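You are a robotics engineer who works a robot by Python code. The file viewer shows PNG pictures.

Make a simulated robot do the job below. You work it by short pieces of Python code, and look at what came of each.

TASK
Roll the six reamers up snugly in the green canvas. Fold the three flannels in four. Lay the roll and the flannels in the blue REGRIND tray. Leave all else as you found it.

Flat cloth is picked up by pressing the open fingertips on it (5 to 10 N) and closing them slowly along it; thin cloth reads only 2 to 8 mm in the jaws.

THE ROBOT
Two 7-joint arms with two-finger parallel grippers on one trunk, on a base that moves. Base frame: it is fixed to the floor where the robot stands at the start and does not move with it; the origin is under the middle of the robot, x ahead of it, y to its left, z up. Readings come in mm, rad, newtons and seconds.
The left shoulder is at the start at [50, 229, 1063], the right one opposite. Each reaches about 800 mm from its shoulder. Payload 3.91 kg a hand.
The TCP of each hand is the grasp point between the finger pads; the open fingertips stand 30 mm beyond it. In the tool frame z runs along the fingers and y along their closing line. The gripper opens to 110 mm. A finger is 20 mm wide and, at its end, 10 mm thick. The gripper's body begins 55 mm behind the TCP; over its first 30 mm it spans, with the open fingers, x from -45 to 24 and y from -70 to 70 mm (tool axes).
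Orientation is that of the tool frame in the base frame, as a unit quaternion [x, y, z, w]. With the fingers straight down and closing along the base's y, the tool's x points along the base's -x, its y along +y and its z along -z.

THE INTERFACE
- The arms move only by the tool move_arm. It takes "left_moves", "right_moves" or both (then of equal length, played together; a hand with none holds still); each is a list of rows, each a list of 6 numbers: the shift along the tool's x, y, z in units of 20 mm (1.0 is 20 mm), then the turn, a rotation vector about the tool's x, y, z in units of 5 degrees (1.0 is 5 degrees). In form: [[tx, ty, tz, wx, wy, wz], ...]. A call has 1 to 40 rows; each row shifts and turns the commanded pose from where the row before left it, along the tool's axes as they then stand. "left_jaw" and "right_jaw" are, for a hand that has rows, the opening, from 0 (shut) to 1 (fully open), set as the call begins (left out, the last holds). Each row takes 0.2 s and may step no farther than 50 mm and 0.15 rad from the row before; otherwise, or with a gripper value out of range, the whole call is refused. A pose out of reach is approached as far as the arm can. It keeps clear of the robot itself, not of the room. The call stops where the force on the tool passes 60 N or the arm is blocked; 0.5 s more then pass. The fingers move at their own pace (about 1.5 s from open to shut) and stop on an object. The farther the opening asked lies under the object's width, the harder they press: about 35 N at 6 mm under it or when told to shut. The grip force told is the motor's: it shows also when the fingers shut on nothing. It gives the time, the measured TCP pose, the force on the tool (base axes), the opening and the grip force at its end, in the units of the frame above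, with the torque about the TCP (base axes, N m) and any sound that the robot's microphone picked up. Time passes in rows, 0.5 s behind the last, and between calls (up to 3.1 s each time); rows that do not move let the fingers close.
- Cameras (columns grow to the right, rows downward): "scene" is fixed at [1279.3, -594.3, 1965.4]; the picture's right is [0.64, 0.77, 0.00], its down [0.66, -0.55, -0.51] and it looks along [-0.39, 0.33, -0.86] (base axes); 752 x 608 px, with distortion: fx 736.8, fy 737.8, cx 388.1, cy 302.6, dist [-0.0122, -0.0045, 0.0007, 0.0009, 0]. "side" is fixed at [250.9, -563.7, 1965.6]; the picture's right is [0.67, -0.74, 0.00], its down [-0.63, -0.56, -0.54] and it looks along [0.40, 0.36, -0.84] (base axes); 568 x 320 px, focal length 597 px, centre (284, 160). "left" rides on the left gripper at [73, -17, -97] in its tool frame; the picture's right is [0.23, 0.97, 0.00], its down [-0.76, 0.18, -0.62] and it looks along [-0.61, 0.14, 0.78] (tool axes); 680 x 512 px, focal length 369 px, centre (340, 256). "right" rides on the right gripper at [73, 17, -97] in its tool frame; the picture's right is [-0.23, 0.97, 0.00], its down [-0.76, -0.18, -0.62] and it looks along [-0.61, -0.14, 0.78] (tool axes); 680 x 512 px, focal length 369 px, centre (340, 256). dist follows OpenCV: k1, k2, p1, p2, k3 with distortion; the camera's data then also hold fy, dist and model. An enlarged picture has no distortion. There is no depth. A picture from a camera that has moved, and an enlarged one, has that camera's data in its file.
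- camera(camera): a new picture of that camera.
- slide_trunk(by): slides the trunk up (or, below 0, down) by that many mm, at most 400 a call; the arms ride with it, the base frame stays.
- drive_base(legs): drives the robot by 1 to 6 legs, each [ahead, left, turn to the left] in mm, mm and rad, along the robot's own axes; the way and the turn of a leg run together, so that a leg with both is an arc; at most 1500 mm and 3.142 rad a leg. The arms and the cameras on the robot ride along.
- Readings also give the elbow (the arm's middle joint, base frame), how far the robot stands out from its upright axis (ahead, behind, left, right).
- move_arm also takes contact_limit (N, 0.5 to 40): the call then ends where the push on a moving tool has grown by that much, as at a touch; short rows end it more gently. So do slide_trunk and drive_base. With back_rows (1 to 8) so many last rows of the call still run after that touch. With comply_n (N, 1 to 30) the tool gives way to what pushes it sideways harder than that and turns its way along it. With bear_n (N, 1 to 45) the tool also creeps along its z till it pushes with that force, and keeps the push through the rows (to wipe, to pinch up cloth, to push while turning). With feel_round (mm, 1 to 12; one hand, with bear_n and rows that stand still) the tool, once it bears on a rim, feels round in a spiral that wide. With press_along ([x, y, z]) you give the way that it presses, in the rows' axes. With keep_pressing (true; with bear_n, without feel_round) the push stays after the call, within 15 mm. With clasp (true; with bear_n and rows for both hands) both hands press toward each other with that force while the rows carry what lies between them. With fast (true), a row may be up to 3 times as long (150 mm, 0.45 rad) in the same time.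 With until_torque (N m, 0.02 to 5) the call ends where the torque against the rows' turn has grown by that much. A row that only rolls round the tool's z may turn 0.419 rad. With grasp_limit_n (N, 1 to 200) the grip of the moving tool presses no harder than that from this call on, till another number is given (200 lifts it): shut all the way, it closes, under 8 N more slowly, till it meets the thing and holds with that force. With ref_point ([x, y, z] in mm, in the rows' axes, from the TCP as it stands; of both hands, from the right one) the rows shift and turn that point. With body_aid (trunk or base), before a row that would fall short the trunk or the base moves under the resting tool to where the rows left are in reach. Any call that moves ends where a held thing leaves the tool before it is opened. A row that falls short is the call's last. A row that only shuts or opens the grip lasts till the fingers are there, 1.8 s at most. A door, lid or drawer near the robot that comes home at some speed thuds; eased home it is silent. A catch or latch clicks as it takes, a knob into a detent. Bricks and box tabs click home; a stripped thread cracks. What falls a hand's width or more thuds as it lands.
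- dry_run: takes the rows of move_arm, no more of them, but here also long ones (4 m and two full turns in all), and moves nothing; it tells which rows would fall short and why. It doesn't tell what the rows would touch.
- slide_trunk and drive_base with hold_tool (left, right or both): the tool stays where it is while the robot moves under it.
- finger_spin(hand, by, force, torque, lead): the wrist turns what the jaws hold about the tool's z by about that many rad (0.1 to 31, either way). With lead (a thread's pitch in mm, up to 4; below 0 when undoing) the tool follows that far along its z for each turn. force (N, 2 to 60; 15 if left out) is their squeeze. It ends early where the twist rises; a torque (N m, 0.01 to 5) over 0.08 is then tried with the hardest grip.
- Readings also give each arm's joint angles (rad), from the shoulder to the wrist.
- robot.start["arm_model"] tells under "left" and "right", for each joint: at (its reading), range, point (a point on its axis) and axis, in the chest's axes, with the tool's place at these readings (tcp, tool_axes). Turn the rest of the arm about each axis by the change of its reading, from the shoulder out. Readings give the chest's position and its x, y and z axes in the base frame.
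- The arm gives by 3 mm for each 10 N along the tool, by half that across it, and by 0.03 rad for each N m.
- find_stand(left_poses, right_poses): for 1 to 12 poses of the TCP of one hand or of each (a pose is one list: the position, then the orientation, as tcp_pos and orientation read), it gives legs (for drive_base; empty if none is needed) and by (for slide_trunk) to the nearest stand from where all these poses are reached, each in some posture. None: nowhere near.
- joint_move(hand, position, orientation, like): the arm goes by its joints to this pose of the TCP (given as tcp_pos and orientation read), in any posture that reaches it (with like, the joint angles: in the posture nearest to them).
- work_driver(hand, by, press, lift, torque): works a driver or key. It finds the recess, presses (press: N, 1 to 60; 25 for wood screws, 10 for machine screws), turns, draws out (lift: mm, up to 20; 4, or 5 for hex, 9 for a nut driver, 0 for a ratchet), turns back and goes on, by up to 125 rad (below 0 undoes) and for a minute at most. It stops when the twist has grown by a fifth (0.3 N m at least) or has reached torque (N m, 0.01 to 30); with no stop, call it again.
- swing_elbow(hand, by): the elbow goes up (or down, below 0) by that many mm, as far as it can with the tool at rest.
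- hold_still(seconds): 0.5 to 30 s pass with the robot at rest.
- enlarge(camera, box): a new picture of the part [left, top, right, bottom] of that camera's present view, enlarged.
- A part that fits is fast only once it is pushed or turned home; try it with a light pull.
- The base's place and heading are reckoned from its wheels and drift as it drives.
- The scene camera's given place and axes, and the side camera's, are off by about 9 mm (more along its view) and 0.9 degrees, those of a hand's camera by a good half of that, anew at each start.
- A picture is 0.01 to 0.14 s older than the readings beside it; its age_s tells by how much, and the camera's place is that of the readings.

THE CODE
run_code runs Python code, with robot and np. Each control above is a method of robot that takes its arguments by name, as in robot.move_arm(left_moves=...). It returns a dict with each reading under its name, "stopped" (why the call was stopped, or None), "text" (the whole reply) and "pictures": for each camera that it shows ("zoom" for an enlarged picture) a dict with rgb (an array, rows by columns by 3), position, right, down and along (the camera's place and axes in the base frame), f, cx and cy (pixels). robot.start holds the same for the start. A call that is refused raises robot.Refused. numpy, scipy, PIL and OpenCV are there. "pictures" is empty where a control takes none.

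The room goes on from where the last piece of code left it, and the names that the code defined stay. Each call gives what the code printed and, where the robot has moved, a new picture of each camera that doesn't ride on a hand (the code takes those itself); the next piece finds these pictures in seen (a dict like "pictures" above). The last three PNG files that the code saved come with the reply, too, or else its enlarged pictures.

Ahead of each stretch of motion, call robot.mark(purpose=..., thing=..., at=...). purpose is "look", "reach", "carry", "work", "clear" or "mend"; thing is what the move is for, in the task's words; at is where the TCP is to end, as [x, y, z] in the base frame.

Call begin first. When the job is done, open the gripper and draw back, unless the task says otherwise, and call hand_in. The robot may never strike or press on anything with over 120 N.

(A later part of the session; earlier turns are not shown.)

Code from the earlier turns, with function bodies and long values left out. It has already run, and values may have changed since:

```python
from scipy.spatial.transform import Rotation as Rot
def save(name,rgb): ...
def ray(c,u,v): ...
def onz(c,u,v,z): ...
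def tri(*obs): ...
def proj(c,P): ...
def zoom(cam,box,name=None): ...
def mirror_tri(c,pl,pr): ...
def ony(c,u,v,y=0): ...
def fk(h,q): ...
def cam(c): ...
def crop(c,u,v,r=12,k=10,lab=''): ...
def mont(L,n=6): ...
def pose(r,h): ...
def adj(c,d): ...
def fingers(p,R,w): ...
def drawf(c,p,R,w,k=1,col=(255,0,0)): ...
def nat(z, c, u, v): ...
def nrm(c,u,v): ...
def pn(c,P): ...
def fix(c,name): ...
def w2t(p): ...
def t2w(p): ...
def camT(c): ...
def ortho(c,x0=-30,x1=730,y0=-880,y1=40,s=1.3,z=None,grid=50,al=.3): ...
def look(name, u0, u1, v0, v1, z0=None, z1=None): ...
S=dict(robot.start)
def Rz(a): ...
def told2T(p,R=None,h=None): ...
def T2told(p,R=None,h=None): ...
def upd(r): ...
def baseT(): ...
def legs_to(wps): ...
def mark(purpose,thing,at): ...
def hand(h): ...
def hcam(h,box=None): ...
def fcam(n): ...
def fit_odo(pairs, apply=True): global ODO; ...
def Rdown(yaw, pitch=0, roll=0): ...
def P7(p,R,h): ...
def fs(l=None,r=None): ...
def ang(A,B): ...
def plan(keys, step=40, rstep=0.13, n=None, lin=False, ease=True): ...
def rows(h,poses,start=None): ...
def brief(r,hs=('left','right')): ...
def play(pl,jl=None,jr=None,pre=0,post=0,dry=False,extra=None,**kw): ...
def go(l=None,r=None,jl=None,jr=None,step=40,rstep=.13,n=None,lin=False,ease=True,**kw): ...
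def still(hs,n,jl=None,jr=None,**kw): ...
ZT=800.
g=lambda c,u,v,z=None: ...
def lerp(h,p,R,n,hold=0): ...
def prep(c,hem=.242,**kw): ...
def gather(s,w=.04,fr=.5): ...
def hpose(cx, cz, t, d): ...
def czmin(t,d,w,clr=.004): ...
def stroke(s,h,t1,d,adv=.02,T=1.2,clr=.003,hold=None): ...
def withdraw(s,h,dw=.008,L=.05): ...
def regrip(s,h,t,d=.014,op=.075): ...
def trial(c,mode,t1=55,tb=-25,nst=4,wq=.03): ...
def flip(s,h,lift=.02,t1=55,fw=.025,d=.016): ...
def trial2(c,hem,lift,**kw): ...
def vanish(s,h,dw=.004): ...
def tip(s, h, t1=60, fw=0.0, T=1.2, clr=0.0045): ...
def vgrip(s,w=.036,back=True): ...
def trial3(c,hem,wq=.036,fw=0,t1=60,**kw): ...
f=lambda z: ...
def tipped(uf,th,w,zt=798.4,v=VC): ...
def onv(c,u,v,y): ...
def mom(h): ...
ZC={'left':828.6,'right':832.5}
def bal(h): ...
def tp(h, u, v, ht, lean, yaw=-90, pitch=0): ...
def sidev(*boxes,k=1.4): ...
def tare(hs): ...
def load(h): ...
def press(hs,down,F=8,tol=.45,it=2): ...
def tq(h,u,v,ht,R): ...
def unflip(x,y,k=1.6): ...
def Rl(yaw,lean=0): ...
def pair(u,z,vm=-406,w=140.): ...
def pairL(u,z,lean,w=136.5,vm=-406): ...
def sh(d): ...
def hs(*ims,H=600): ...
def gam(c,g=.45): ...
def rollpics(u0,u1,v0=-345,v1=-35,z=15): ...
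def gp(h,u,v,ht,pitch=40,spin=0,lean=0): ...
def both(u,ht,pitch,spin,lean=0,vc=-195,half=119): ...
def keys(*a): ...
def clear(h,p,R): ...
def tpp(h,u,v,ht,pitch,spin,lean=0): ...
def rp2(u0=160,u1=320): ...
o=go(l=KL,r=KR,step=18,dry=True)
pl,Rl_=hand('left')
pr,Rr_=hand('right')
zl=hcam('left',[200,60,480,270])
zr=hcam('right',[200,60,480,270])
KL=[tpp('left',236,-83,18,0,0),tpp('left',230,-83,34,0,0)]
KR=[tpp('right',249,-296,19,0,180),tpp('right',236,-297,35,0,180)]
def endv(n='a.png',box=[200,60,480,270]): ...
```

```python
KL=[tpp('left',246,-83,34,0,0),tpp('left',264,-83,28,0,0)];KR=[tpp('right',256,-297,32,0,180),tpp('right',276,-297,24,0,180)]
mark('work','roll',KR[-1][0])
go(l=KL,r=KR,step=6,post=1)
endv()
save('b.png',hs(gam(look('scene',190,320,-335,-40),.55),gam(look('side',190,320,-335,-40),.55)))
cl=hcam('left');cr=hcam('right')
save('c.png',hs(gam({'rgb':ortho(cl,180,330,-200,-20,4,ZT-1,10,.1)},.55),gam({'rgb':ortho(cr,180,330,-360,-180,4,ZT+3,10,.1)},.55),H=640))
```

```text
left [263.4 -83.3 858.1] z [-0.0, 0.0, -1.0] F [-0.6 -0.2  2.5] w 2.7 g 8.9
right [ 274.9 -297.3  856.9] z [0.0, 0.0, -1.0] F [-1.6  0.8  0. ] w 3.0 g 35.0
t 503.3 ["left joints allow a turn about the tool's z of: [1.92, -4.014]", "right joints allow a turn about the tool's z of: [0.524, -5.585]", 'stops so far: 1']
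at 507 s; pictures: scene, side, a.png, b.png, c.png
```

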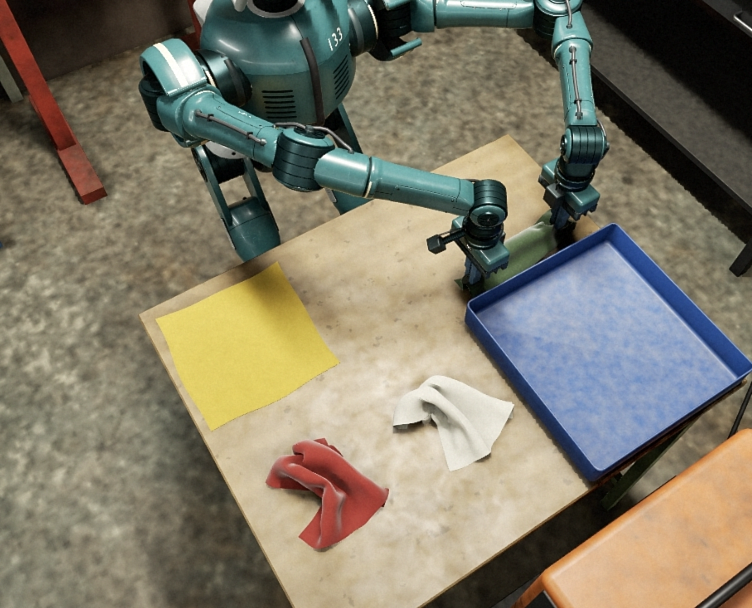

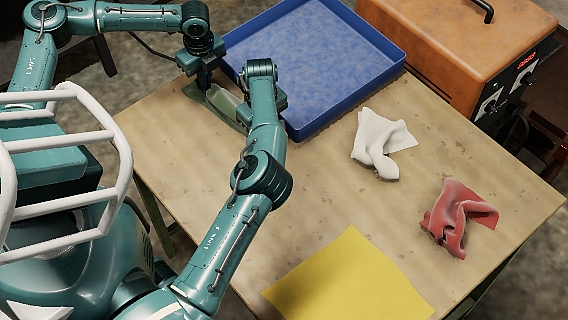

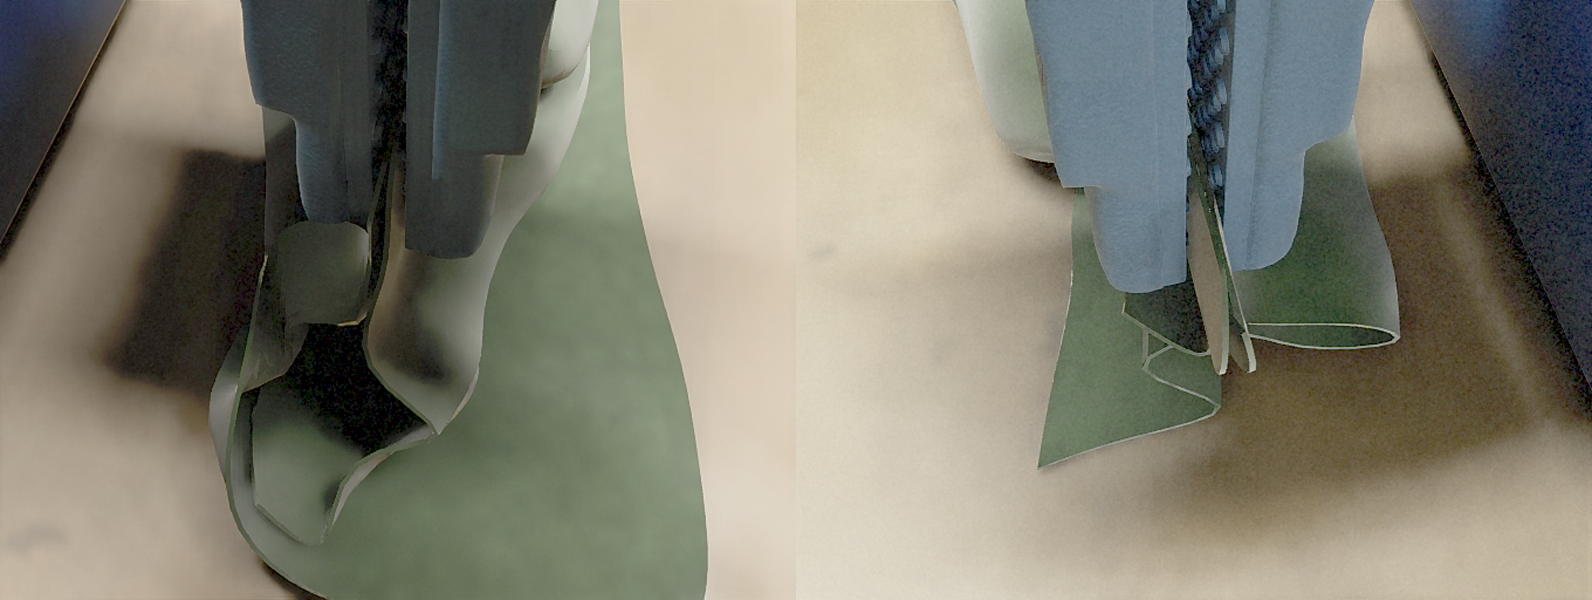

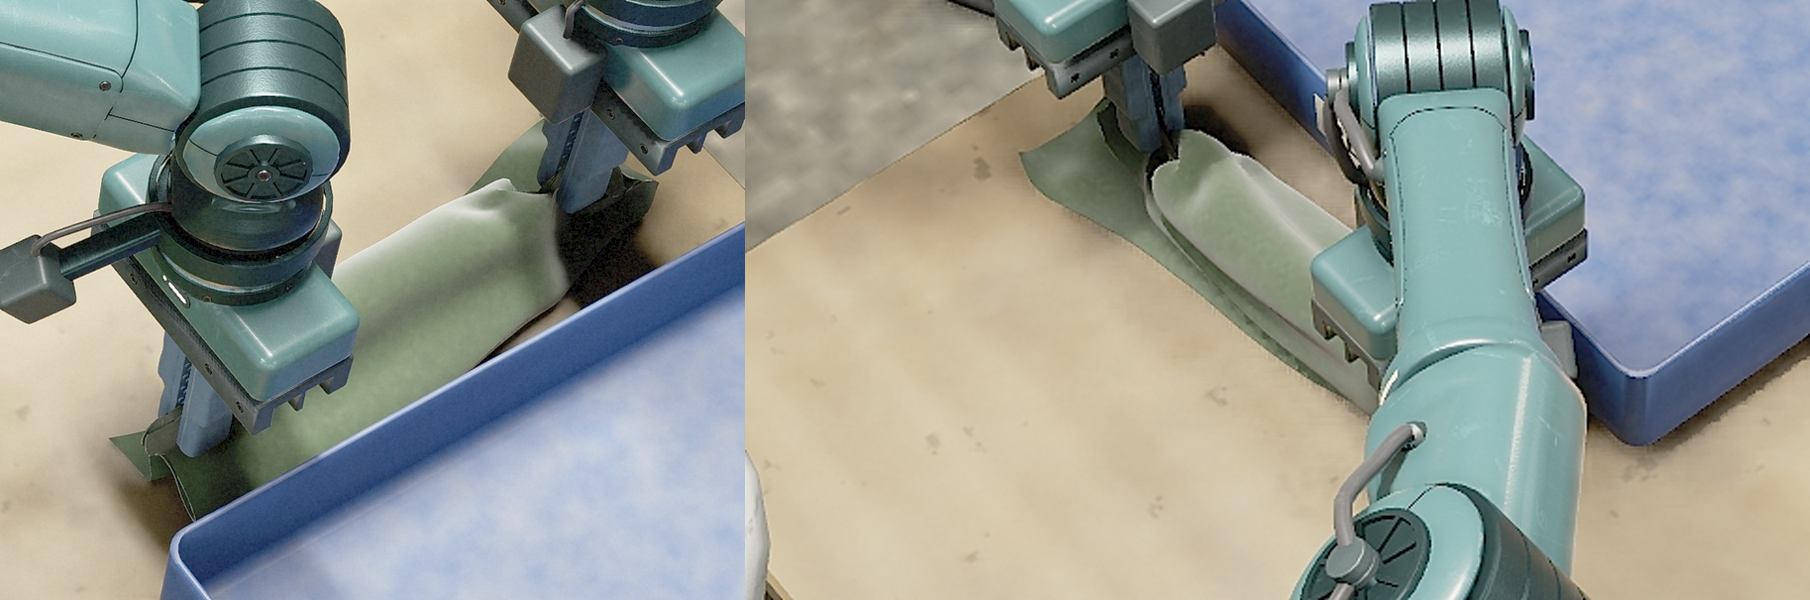

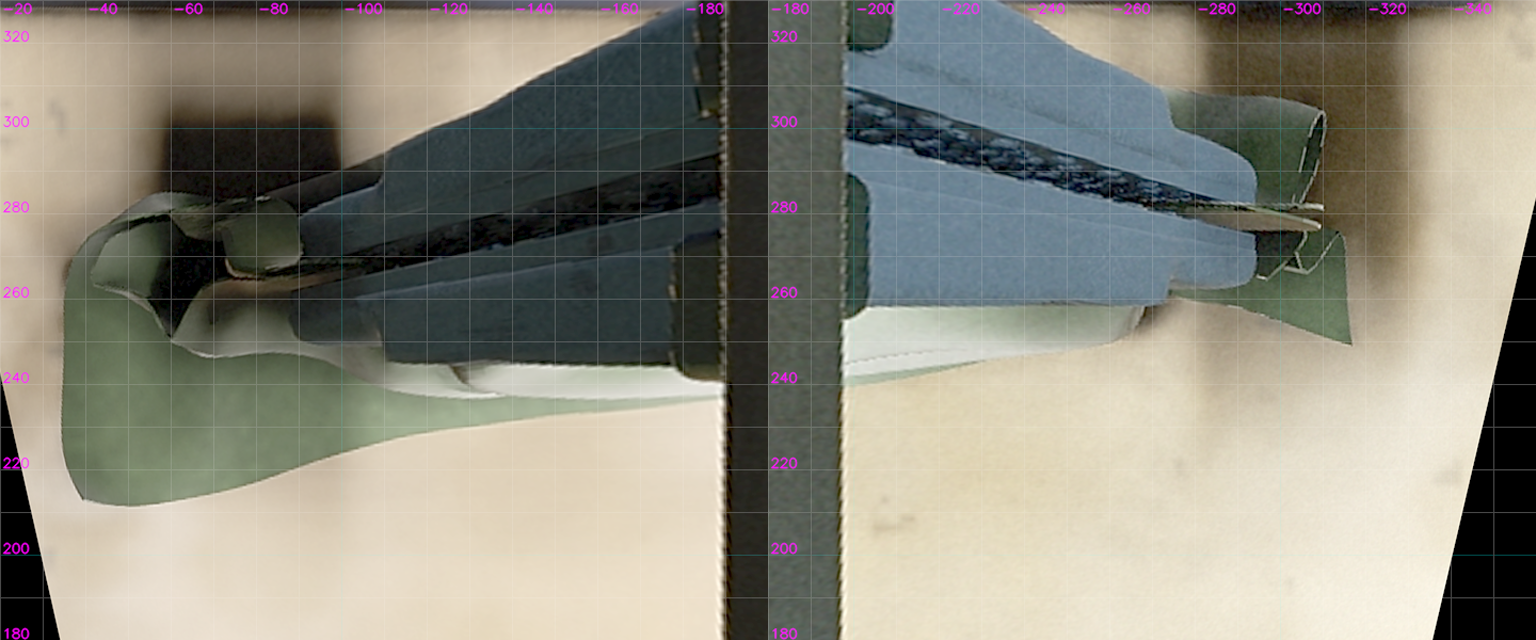

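```python
pl,Rl_=hand('left')
mark('clear','roll',tpp('left',232,-92,42,0,0)[0])
play({'left':lerp('left',pl+[0,2,1],Rl_,2)},jl=16)
go(l=[tpp('left',258,-74,48,0,0),tq('left',228,-88,46,Rdown(-115))],step=12)
def lv(u0=170,u1=320):
    cl=hcam('left');cr=hcam('right')
    save('a.png',hs(gam(cl,.5),gam(hcam('right',[200,60,480,270]),.45)))
    save('b.png',hs(gam(look('scene',u0,u1,-335,-30),.55),gam(look('side',u0,u1,-335,-30),.55)))
    save('c.png',hs(gam({'rgb':ortho(cl,u0,u1,-260,-20,4,ZT-1,10,.1)},.55),gam({'rgb':ortho(cr,u0,u1,-360,-180,4,ZT+3,10,.1)},.55),H=640))
lv()
```

```text
left [263.3 -80.7 857.4] z [-0.0, 0.0, -1.0] F [0.3 0.1 0.4] w 15.6 g 0.1
t 507.5 ["left joints allow a turn about the tool's z of: [1.92, -4.014]", 'stops so far: 1']
left [227.9 -88.2 875. ] z [-0.0, -0.0, -1.0] F [ 0.6 -0.   0.4] w 15.6 g 0.1
t 509.3 ["left joints allow a turn about the tool's z of: [1.571, -4.363]", 'stops so far: 1']
at 511 s; pictures: scene, side, a.png, b.png, c.png
```

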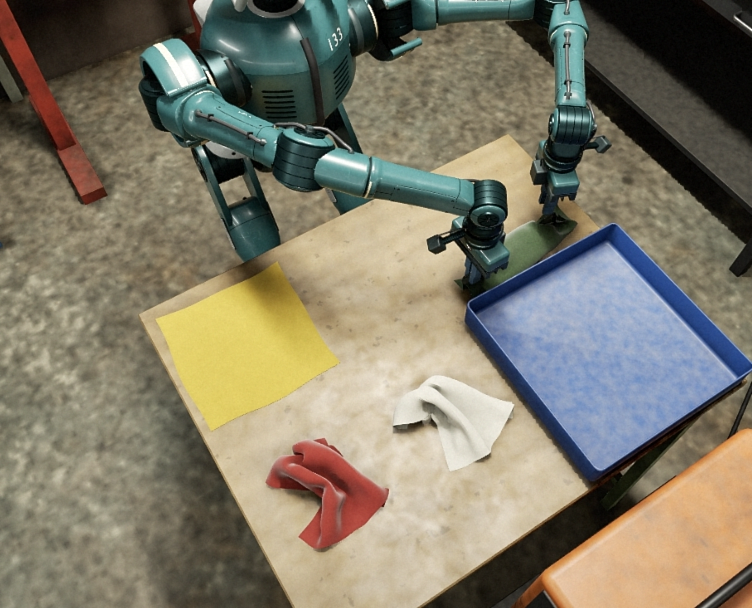

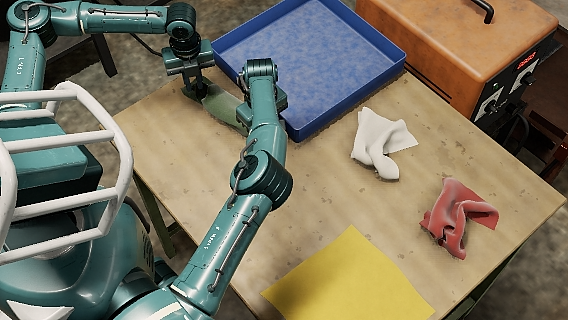

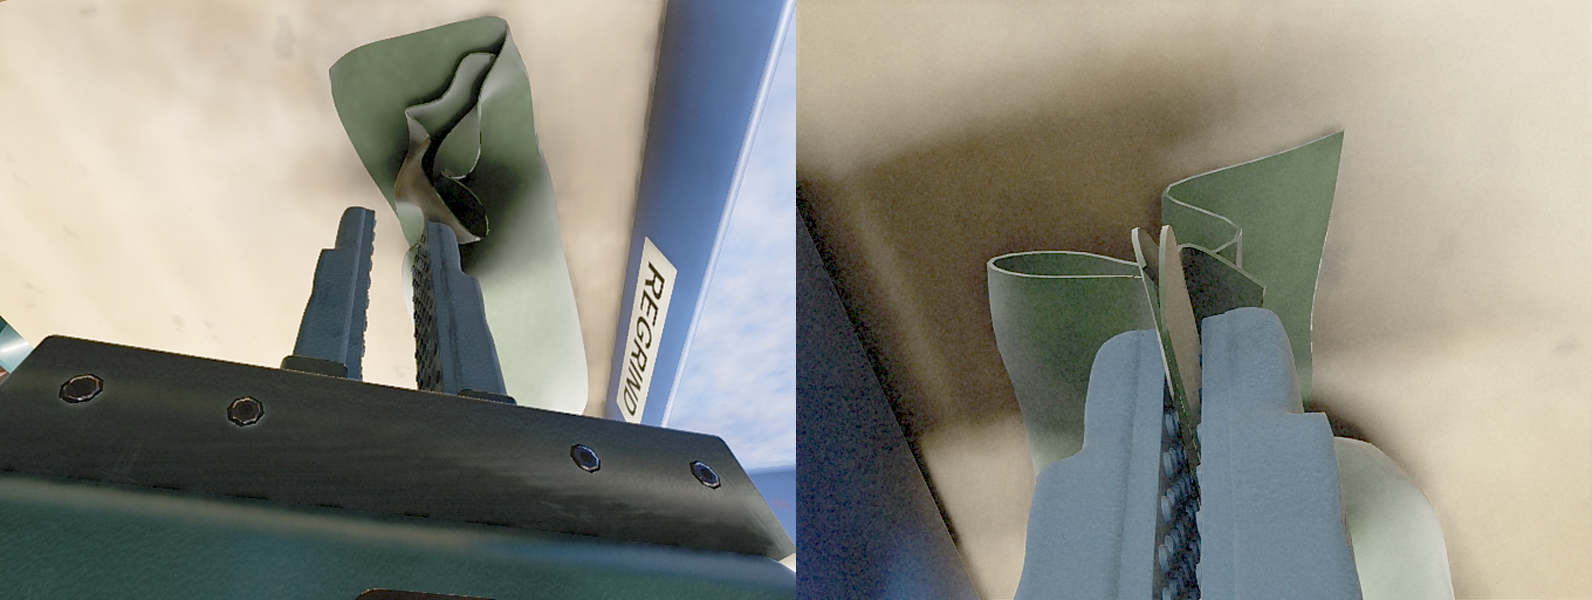

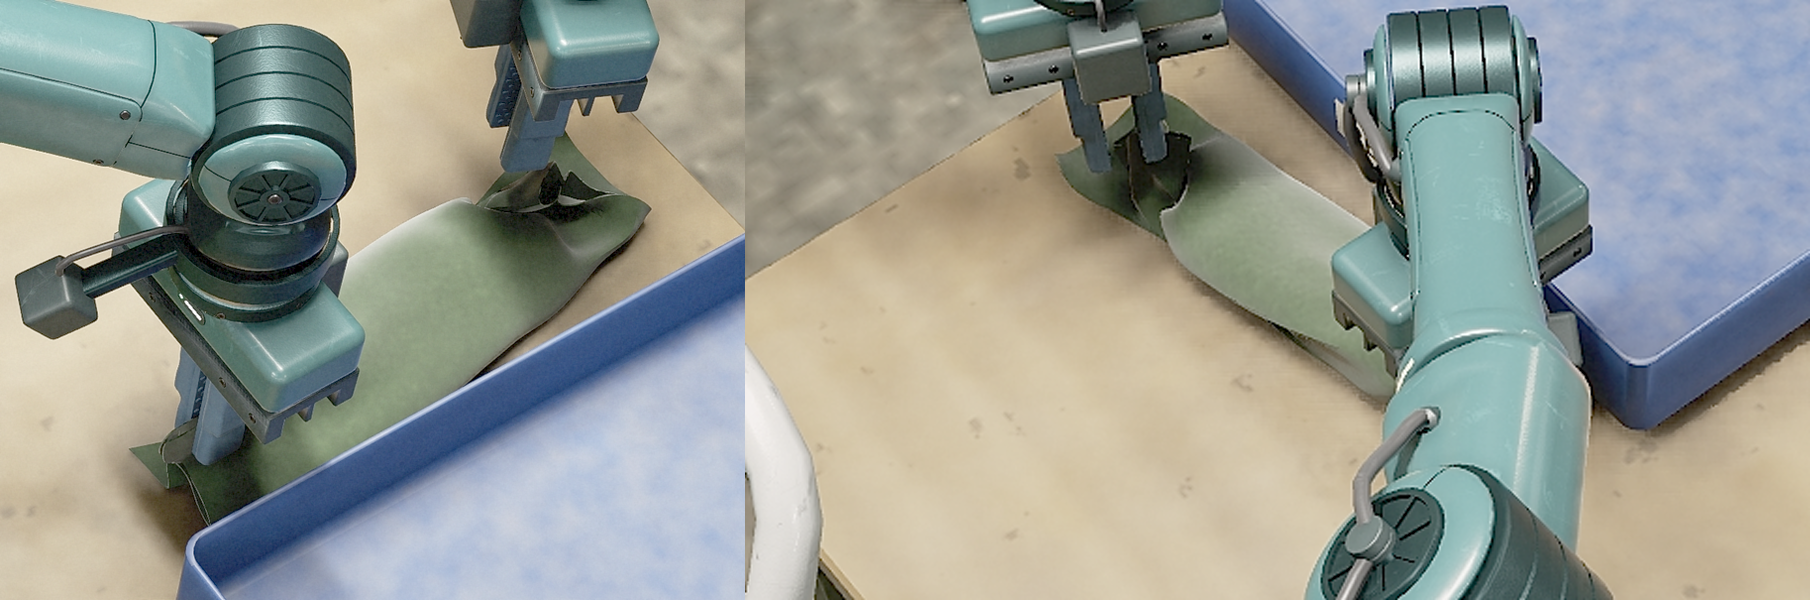

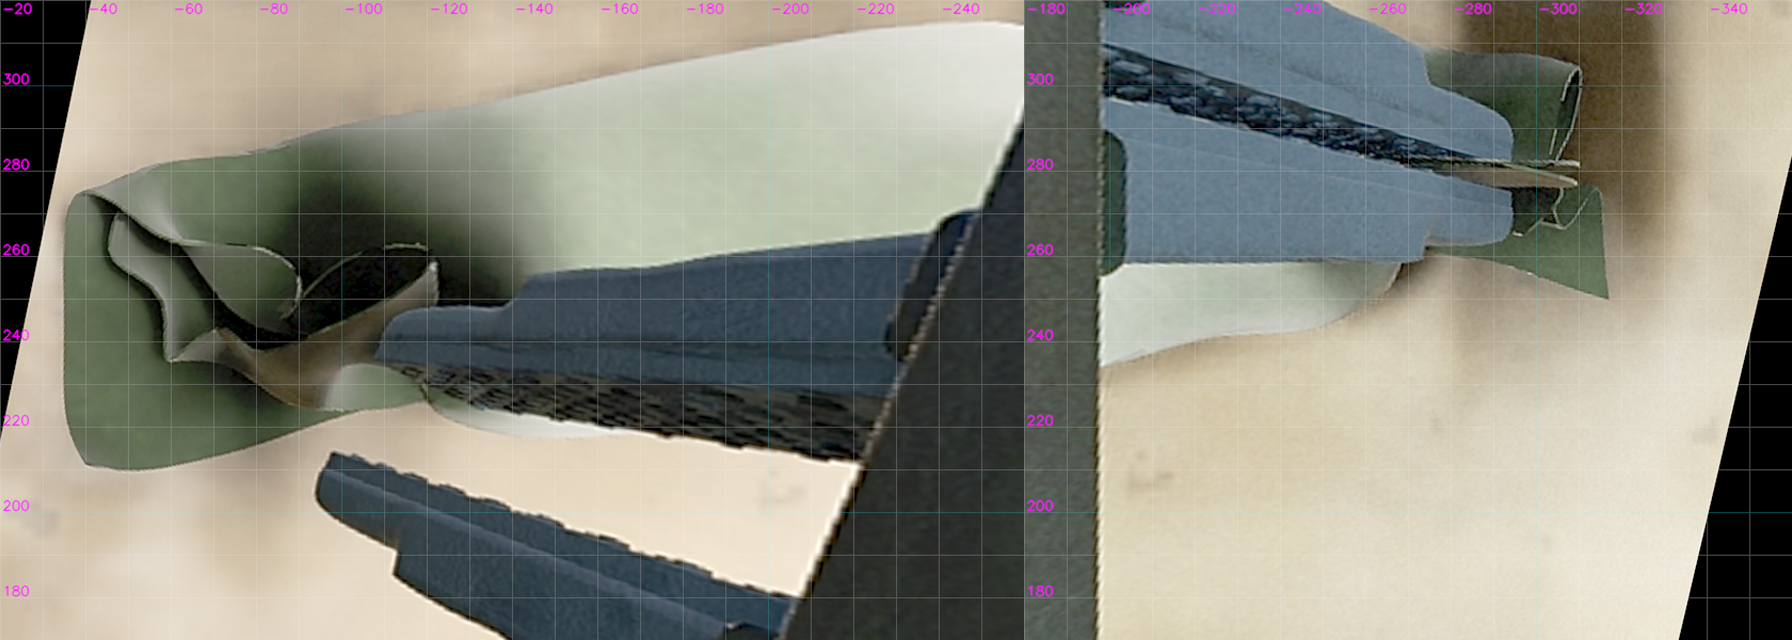

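```python
def two(h,pin,stop,ht,tilt=3,sgn=1):
    # pose with one fingertip (centre) at pin, at height ht, and the other toward stop, a little higher; sgn=+1: the pin is the tool +y finger
    pin=np.array(pin,float);stop=np.array(stop,float);d=pin-stop;L=np.linalg.norm(d);y=sgn*d/L
    yaw=np.degrees(np.arctan2(-y[0],y[1]))
    R=Rdown(yaw,0,sgn*tilt)
    if (R@[0,sgn,0])[2]>0: R=Rdown(yaw,0,-sgn*tilt)
    p=np.r_[pin,ZC[h]-30+ht]-R@[0,sgn*L/2,30]
    return (p,R),L-10,yaw
A,w,y=two('left',(223,-68),(207,-135),3);print(w,y,A[1]@[0,1,0])
path=[two('left',np.array([207,-135])+69*np.array([np.sin(a),np.cos(a)]),(207,-135),0)[0] for a in np.radians([13.4,-5,-25,-45])]
o=go(l=[two('left',(221,-68),(205,-135),40)[0],A]+path,step=20,rstep=.145,dry=True)
if 'every row' in o['text']:
    mark('reach','green canvas',A[0])
    go(l=[two('left',(219,-68),(203,-135),38)[0],A],jl=w,step=[20,10],rstep=.145)
    tare(['left'])
    r=upd(robot.move_arm(left_moves=[[0,0,2.5/20,0,0,0]]*2+[[0]*6]*3,bear_n=7));brief(r);print(load('left'))
    lv()
```

```text
58.8839603971781 -13.431028870681667 [ 0.2  1.  -0.1]
25 rows: every row is in reach
left [215.5 -99.8 833.3] z [-0.0, -0.05, -1.0] F [ 0.5 -0.   0.6] w 59.1 g 0.1
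t 519.2 ["left joints allow a turn about the tool's z of: [3.316, -2.618]", 'stops so far: 1']
left [ 216.3 -100.5  829.4] z [0.0, -0.04, -1.0] F [-1.  -0.1  7. ] w 58.8 g 0.0
right [ 274.6 -297.4  857.1] z [-0.0, 0.0, -1.0] F [-1.   0.6  0.3] w 3.0 g 34.7
t 520.5 ["left joints allow a turn about the tool's z of: [3.316, -2.443]", 'stops so far: 1']
(np.float64(-0.22537735708218898), np.float64(6.391070509689541))
at 523 s; pictures: scene, side, a.png, b.png, c.png
```

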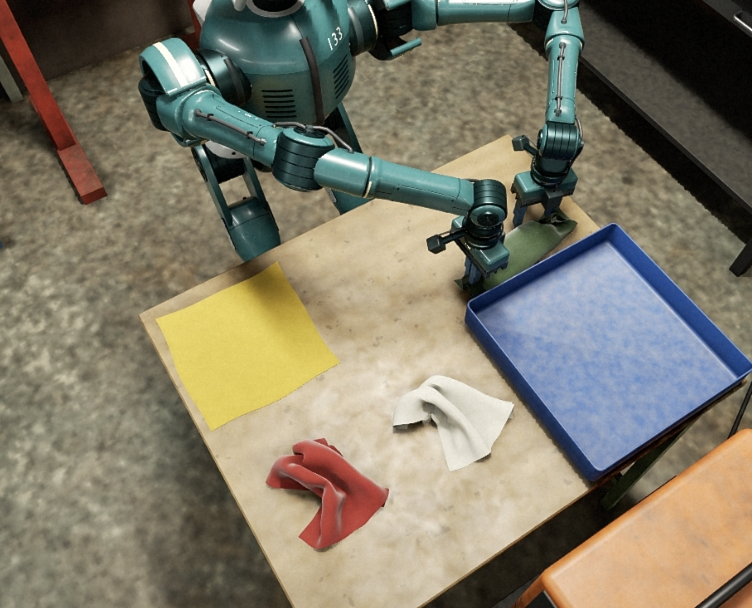

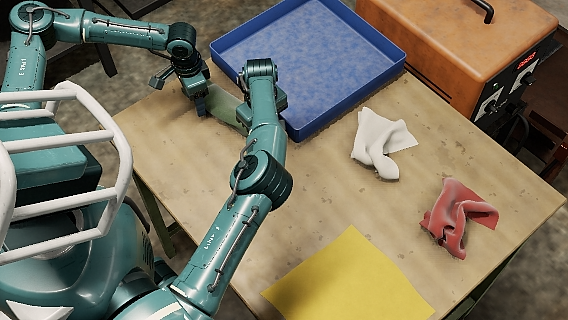

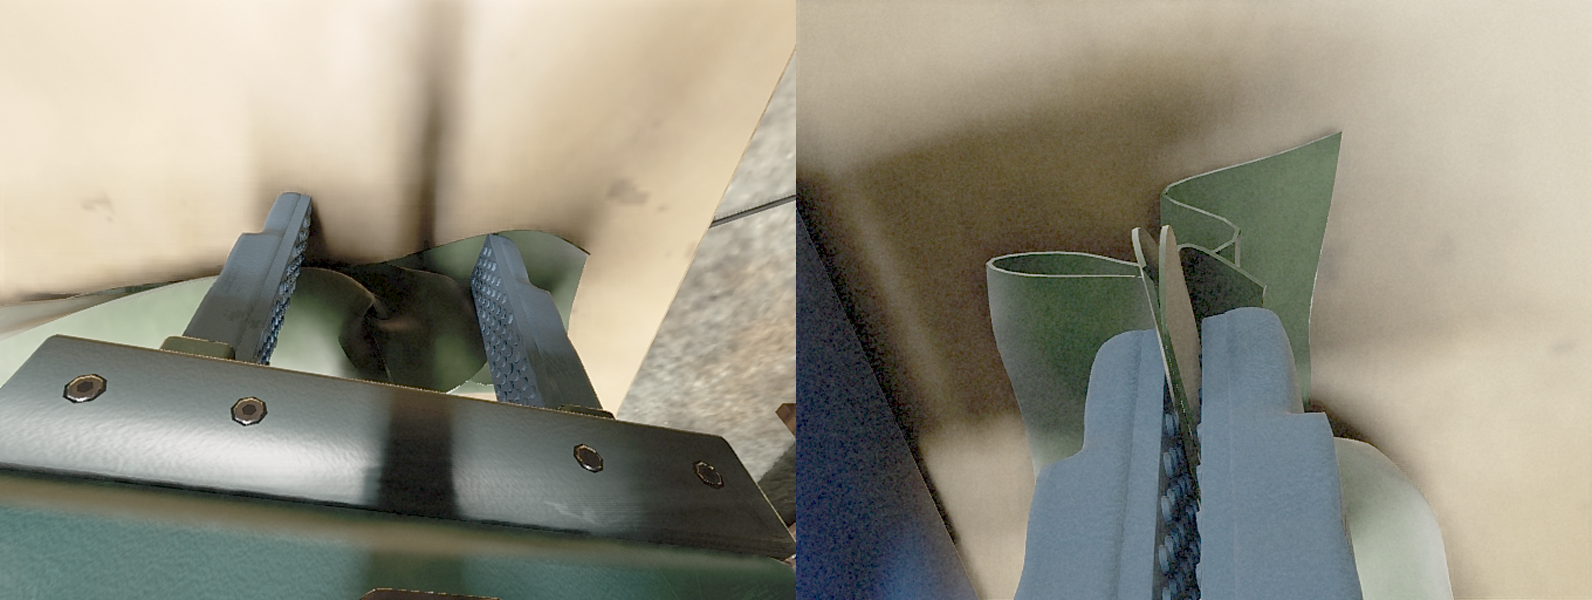

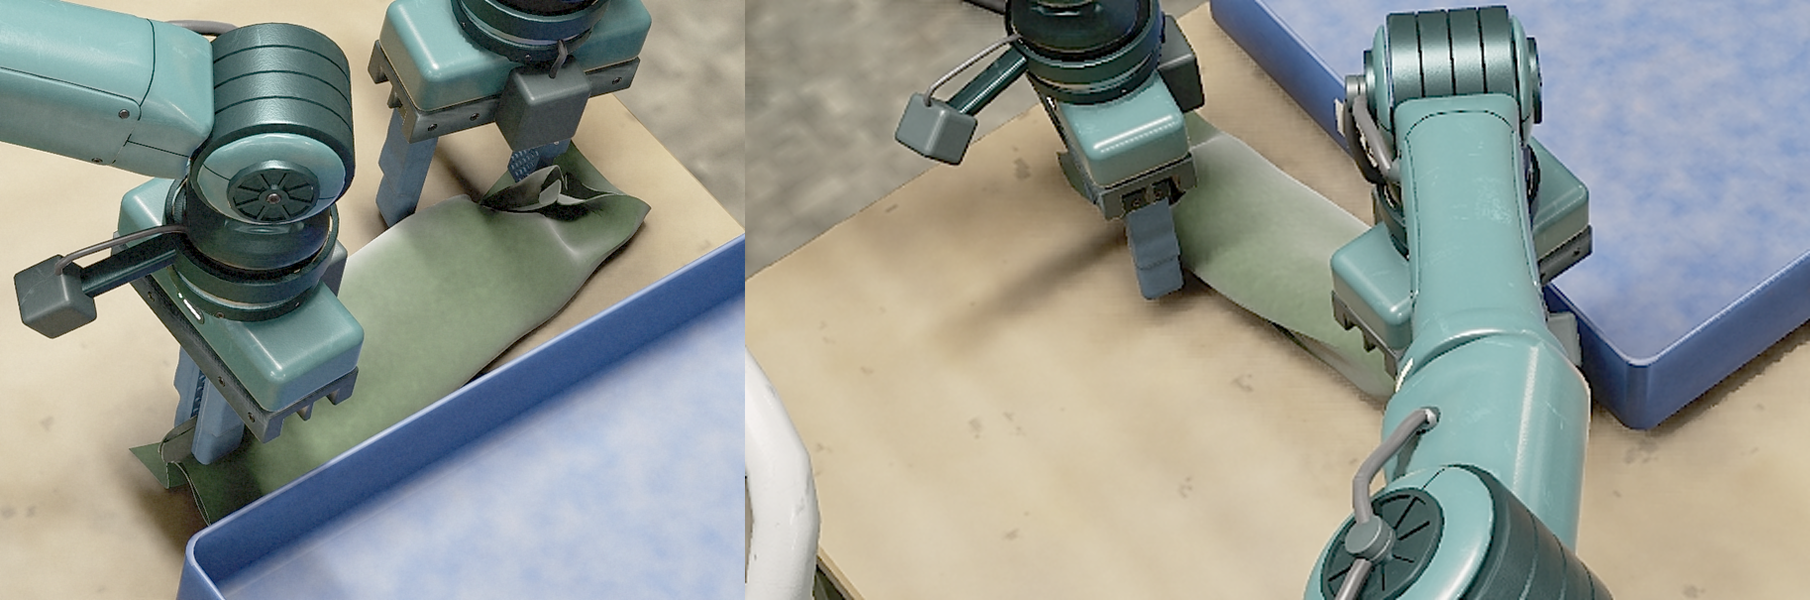

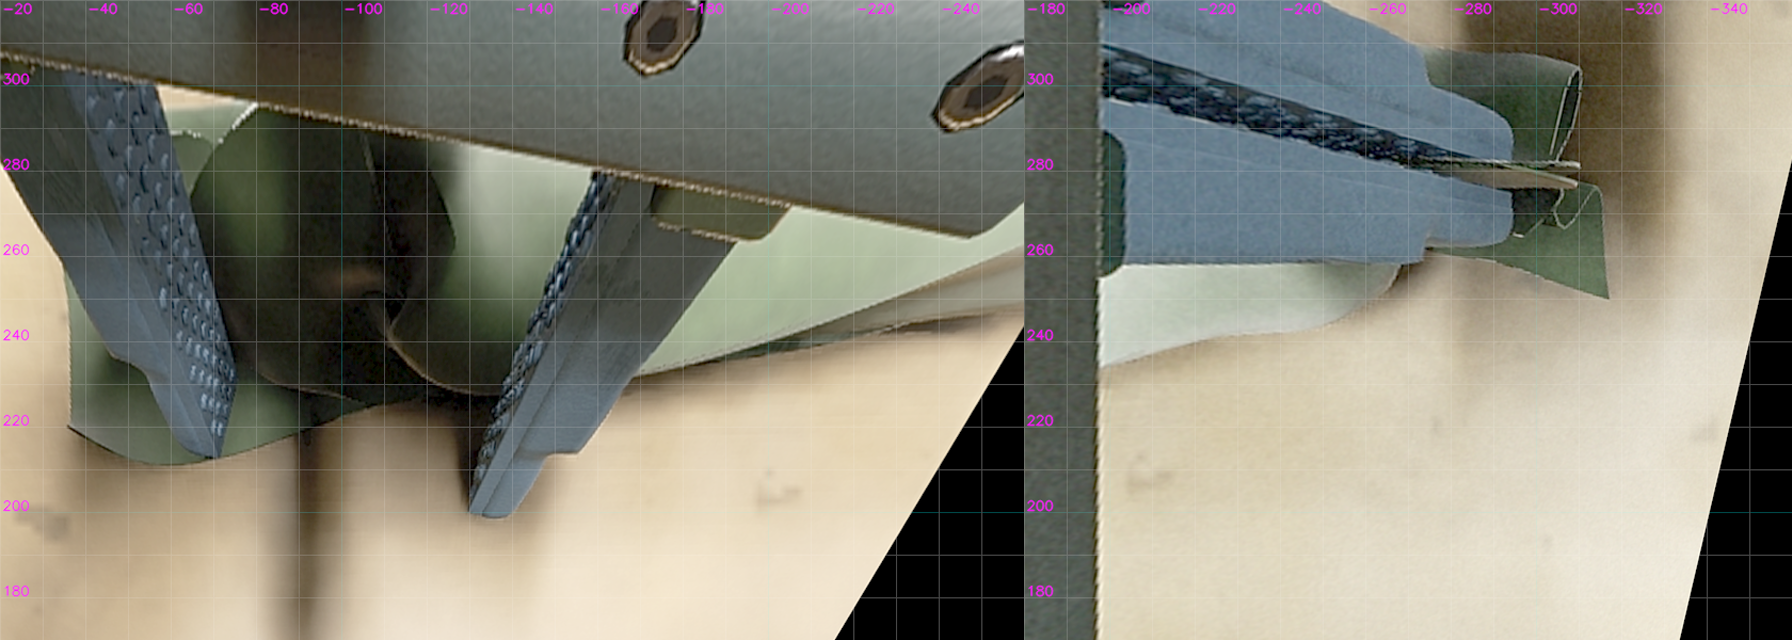

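```python
def pivot(h,c,deg,n,shift=(0,0,0)):
    p,R=hand(h);out=[]
    for i in range(1,n+1):
        Q=Rz(np.radians(deg*i/n));cc=np.array([c[0],c[1],p[2]])
        out.append((cc+Q@(p-cc)+np.array(shift)*i/n,Q@R))
    return out
pl=pivot('left',(208.5,-135.5),58,10,(3,0,0))
mark('work','green canvas',pl[-1][0])
play({'left':pl},bear_n=7,post=1);brief(S,['right'])
lv(140,320)
```

```text
left [ 186.7 -111.3  829.4] z [0.04, -0.03, -1.0] F [ 1.9 -1.2  7.8] w 58.5 g 0.1
t 525.7 ["left joints allow a turn about the tool's z of: [4.538, -1.396]", 'stops so far: 1']
right [ 274.8 -297.2  857.3] z [0.0, 0.0, -1.0] F [-0.8  1.7 -0.1] w 3.0 g 35.0
t 525.7 ["left joints allow a turn about the tool's z of: [4.538, -1.396]", 'stops so far: 1']
at 528 s; pictures: scene, side, a.png, b.png, c.png
```

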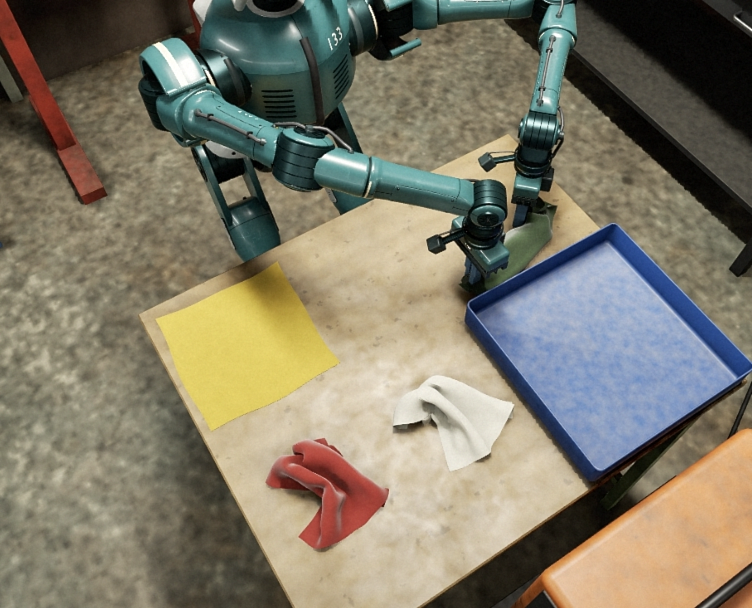

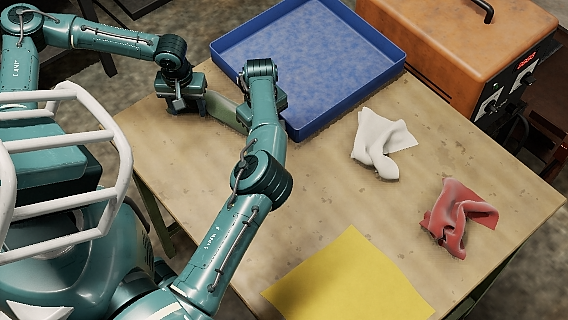

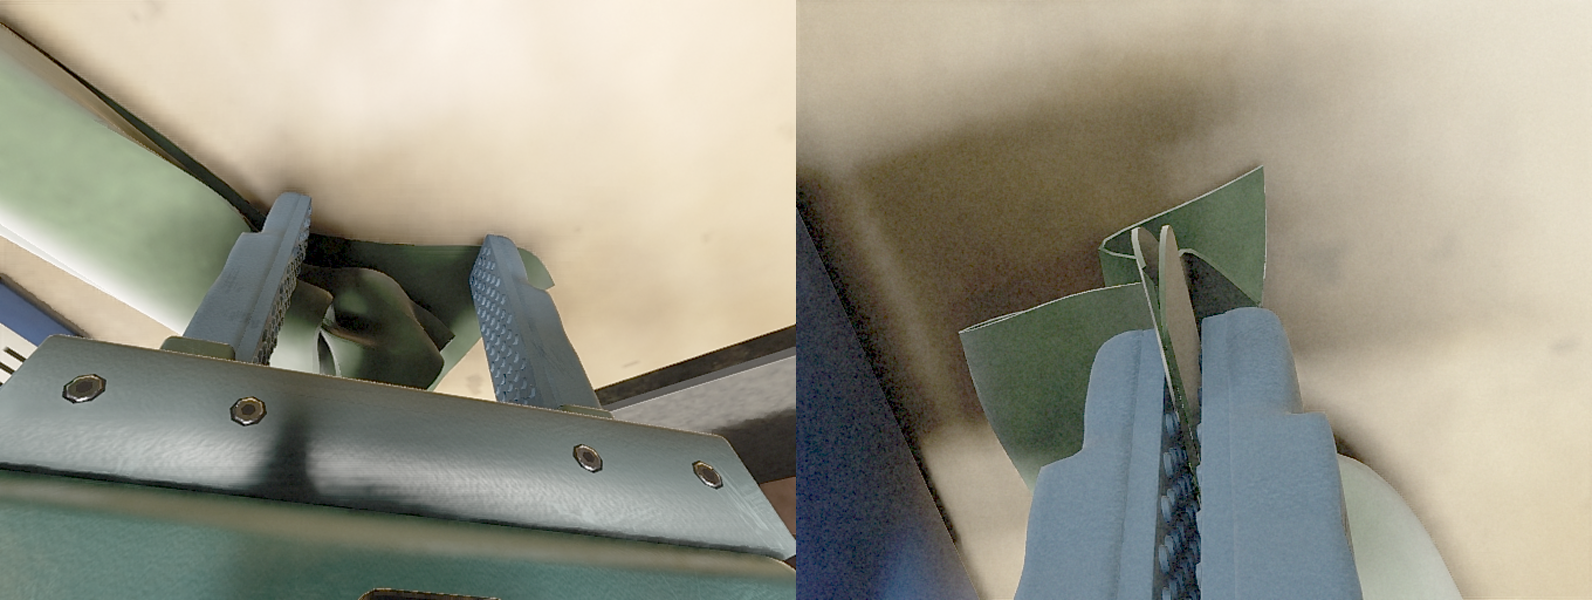

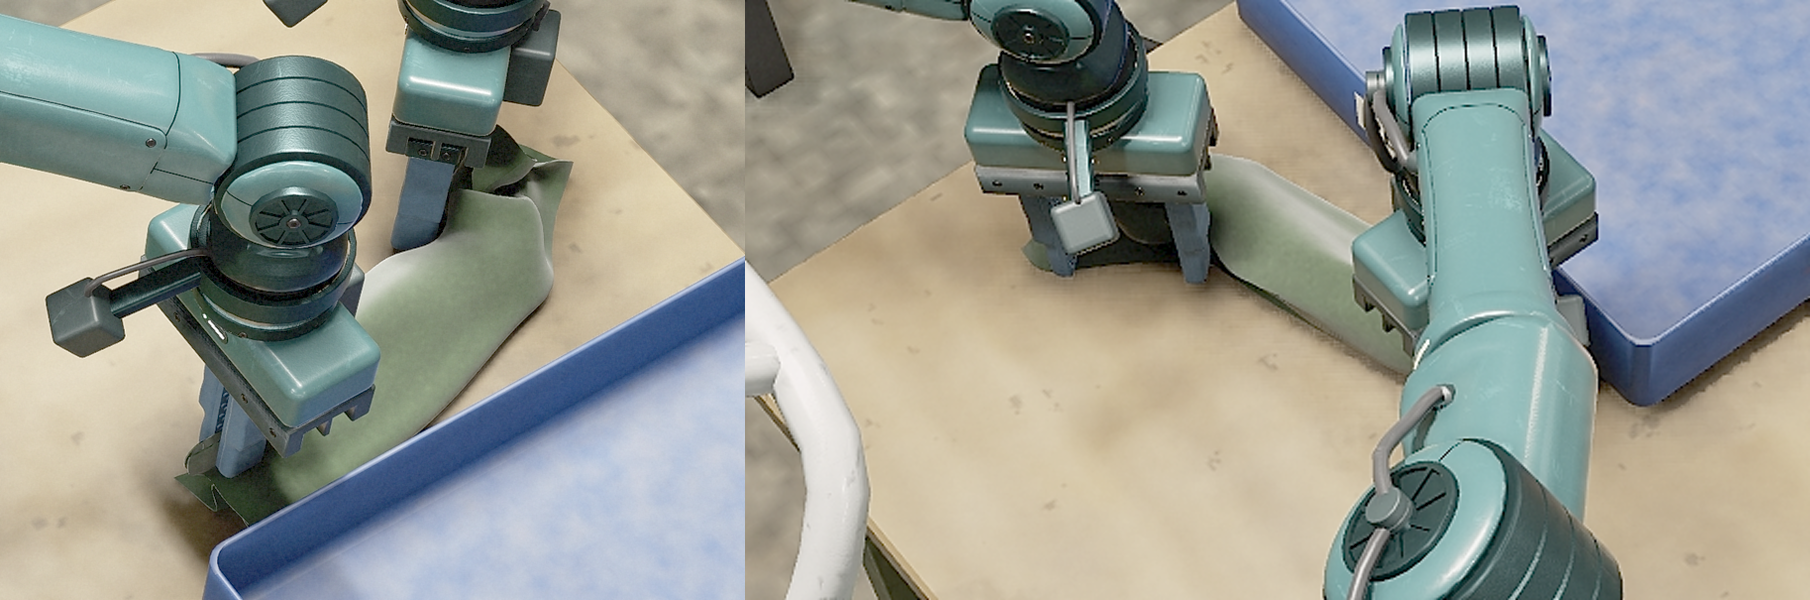

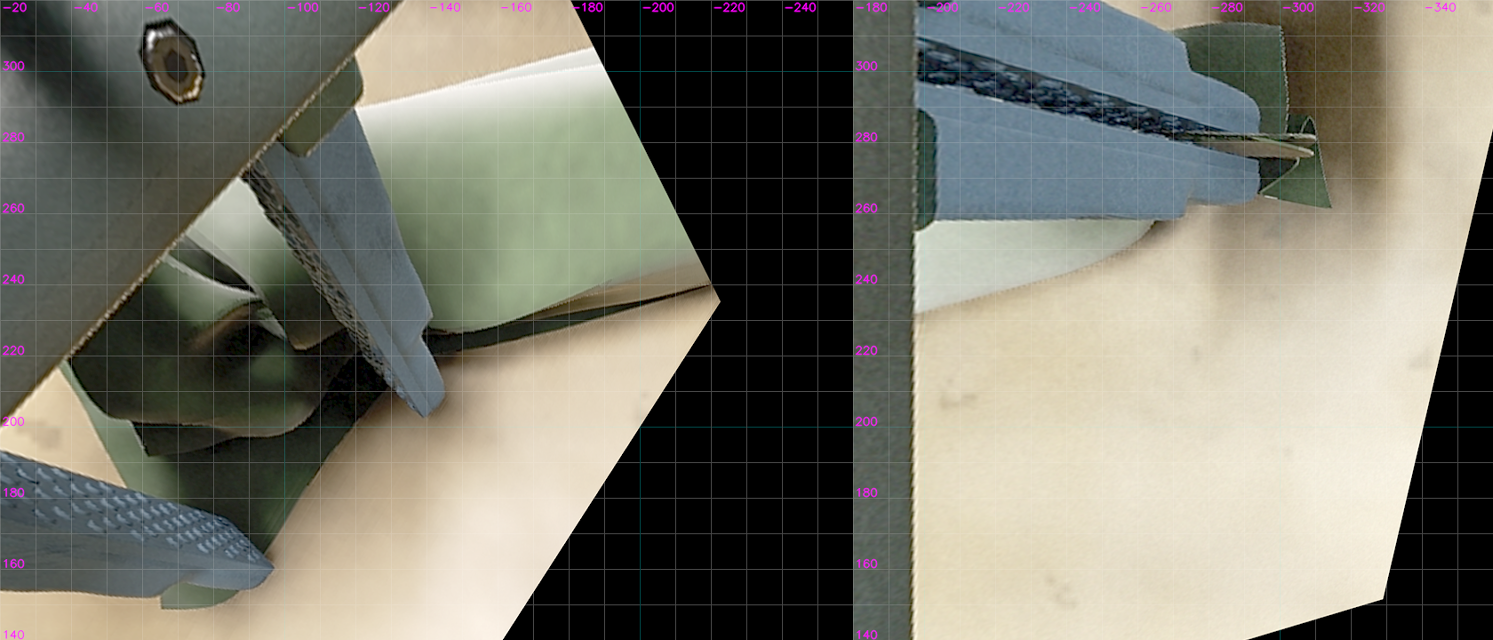

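```python
p,R=hand('left');w=S['left_gripper_width'];pin=p+R@[0,w/2+5,30]
print('pin',pin,'stop',p+R@[0,-w/2-5,30])
Q=Rot.from_rotvec(R[:,0]*np.radians(5)).as_matrix()
if (Q@R@[0,-1,0])[2]<(R@[0,-1,0])[2]: Q=Q.T
p1=pin+Q@(p-pin);R1=Q@R
pl=lerp('left',p1,R1,2)
c=(p1+R1@[0,-w/2-5,30])[:2]
for i in range(1,5):
    Qz=Rz(np.radians(5*i));cc=np.array([c[0],c[1],p1[2]]);pl.append((cc+Qz@(p1-cc)+[1*i,-1.5*i,0],Qz@R1))
mark('work','green canvas',pl[-1][0])
play({'left':pl},bear_n=9,post=1);brief(S,['right'])
lv(130,320)
```

```text
pin [164.  -87.4 798. ] stop [ 211.6 -136.7  800.9]
left [ 181.4 -124.5  832.8] z [0.12, -0.05, -0.99] F [2.1 1.8 8.6] w 58.5 g 0.0
t 530.0 ["left joints allow a turn about the tool's z of: [4.887, -0.873]", 'stops so far: 1']
right [ 275.1 -297.1  857.5] z [0.0, 0.0, -1.0] F [0.  1.4 0.3] w 3.0 g 35.5
t 530.0 ["left joints allow a turn about the tool's z of: [4.887, -0.873]", 'stops so far: 1']
at 531 s; pictures: scene, side, a.png, b.png, c.png
```

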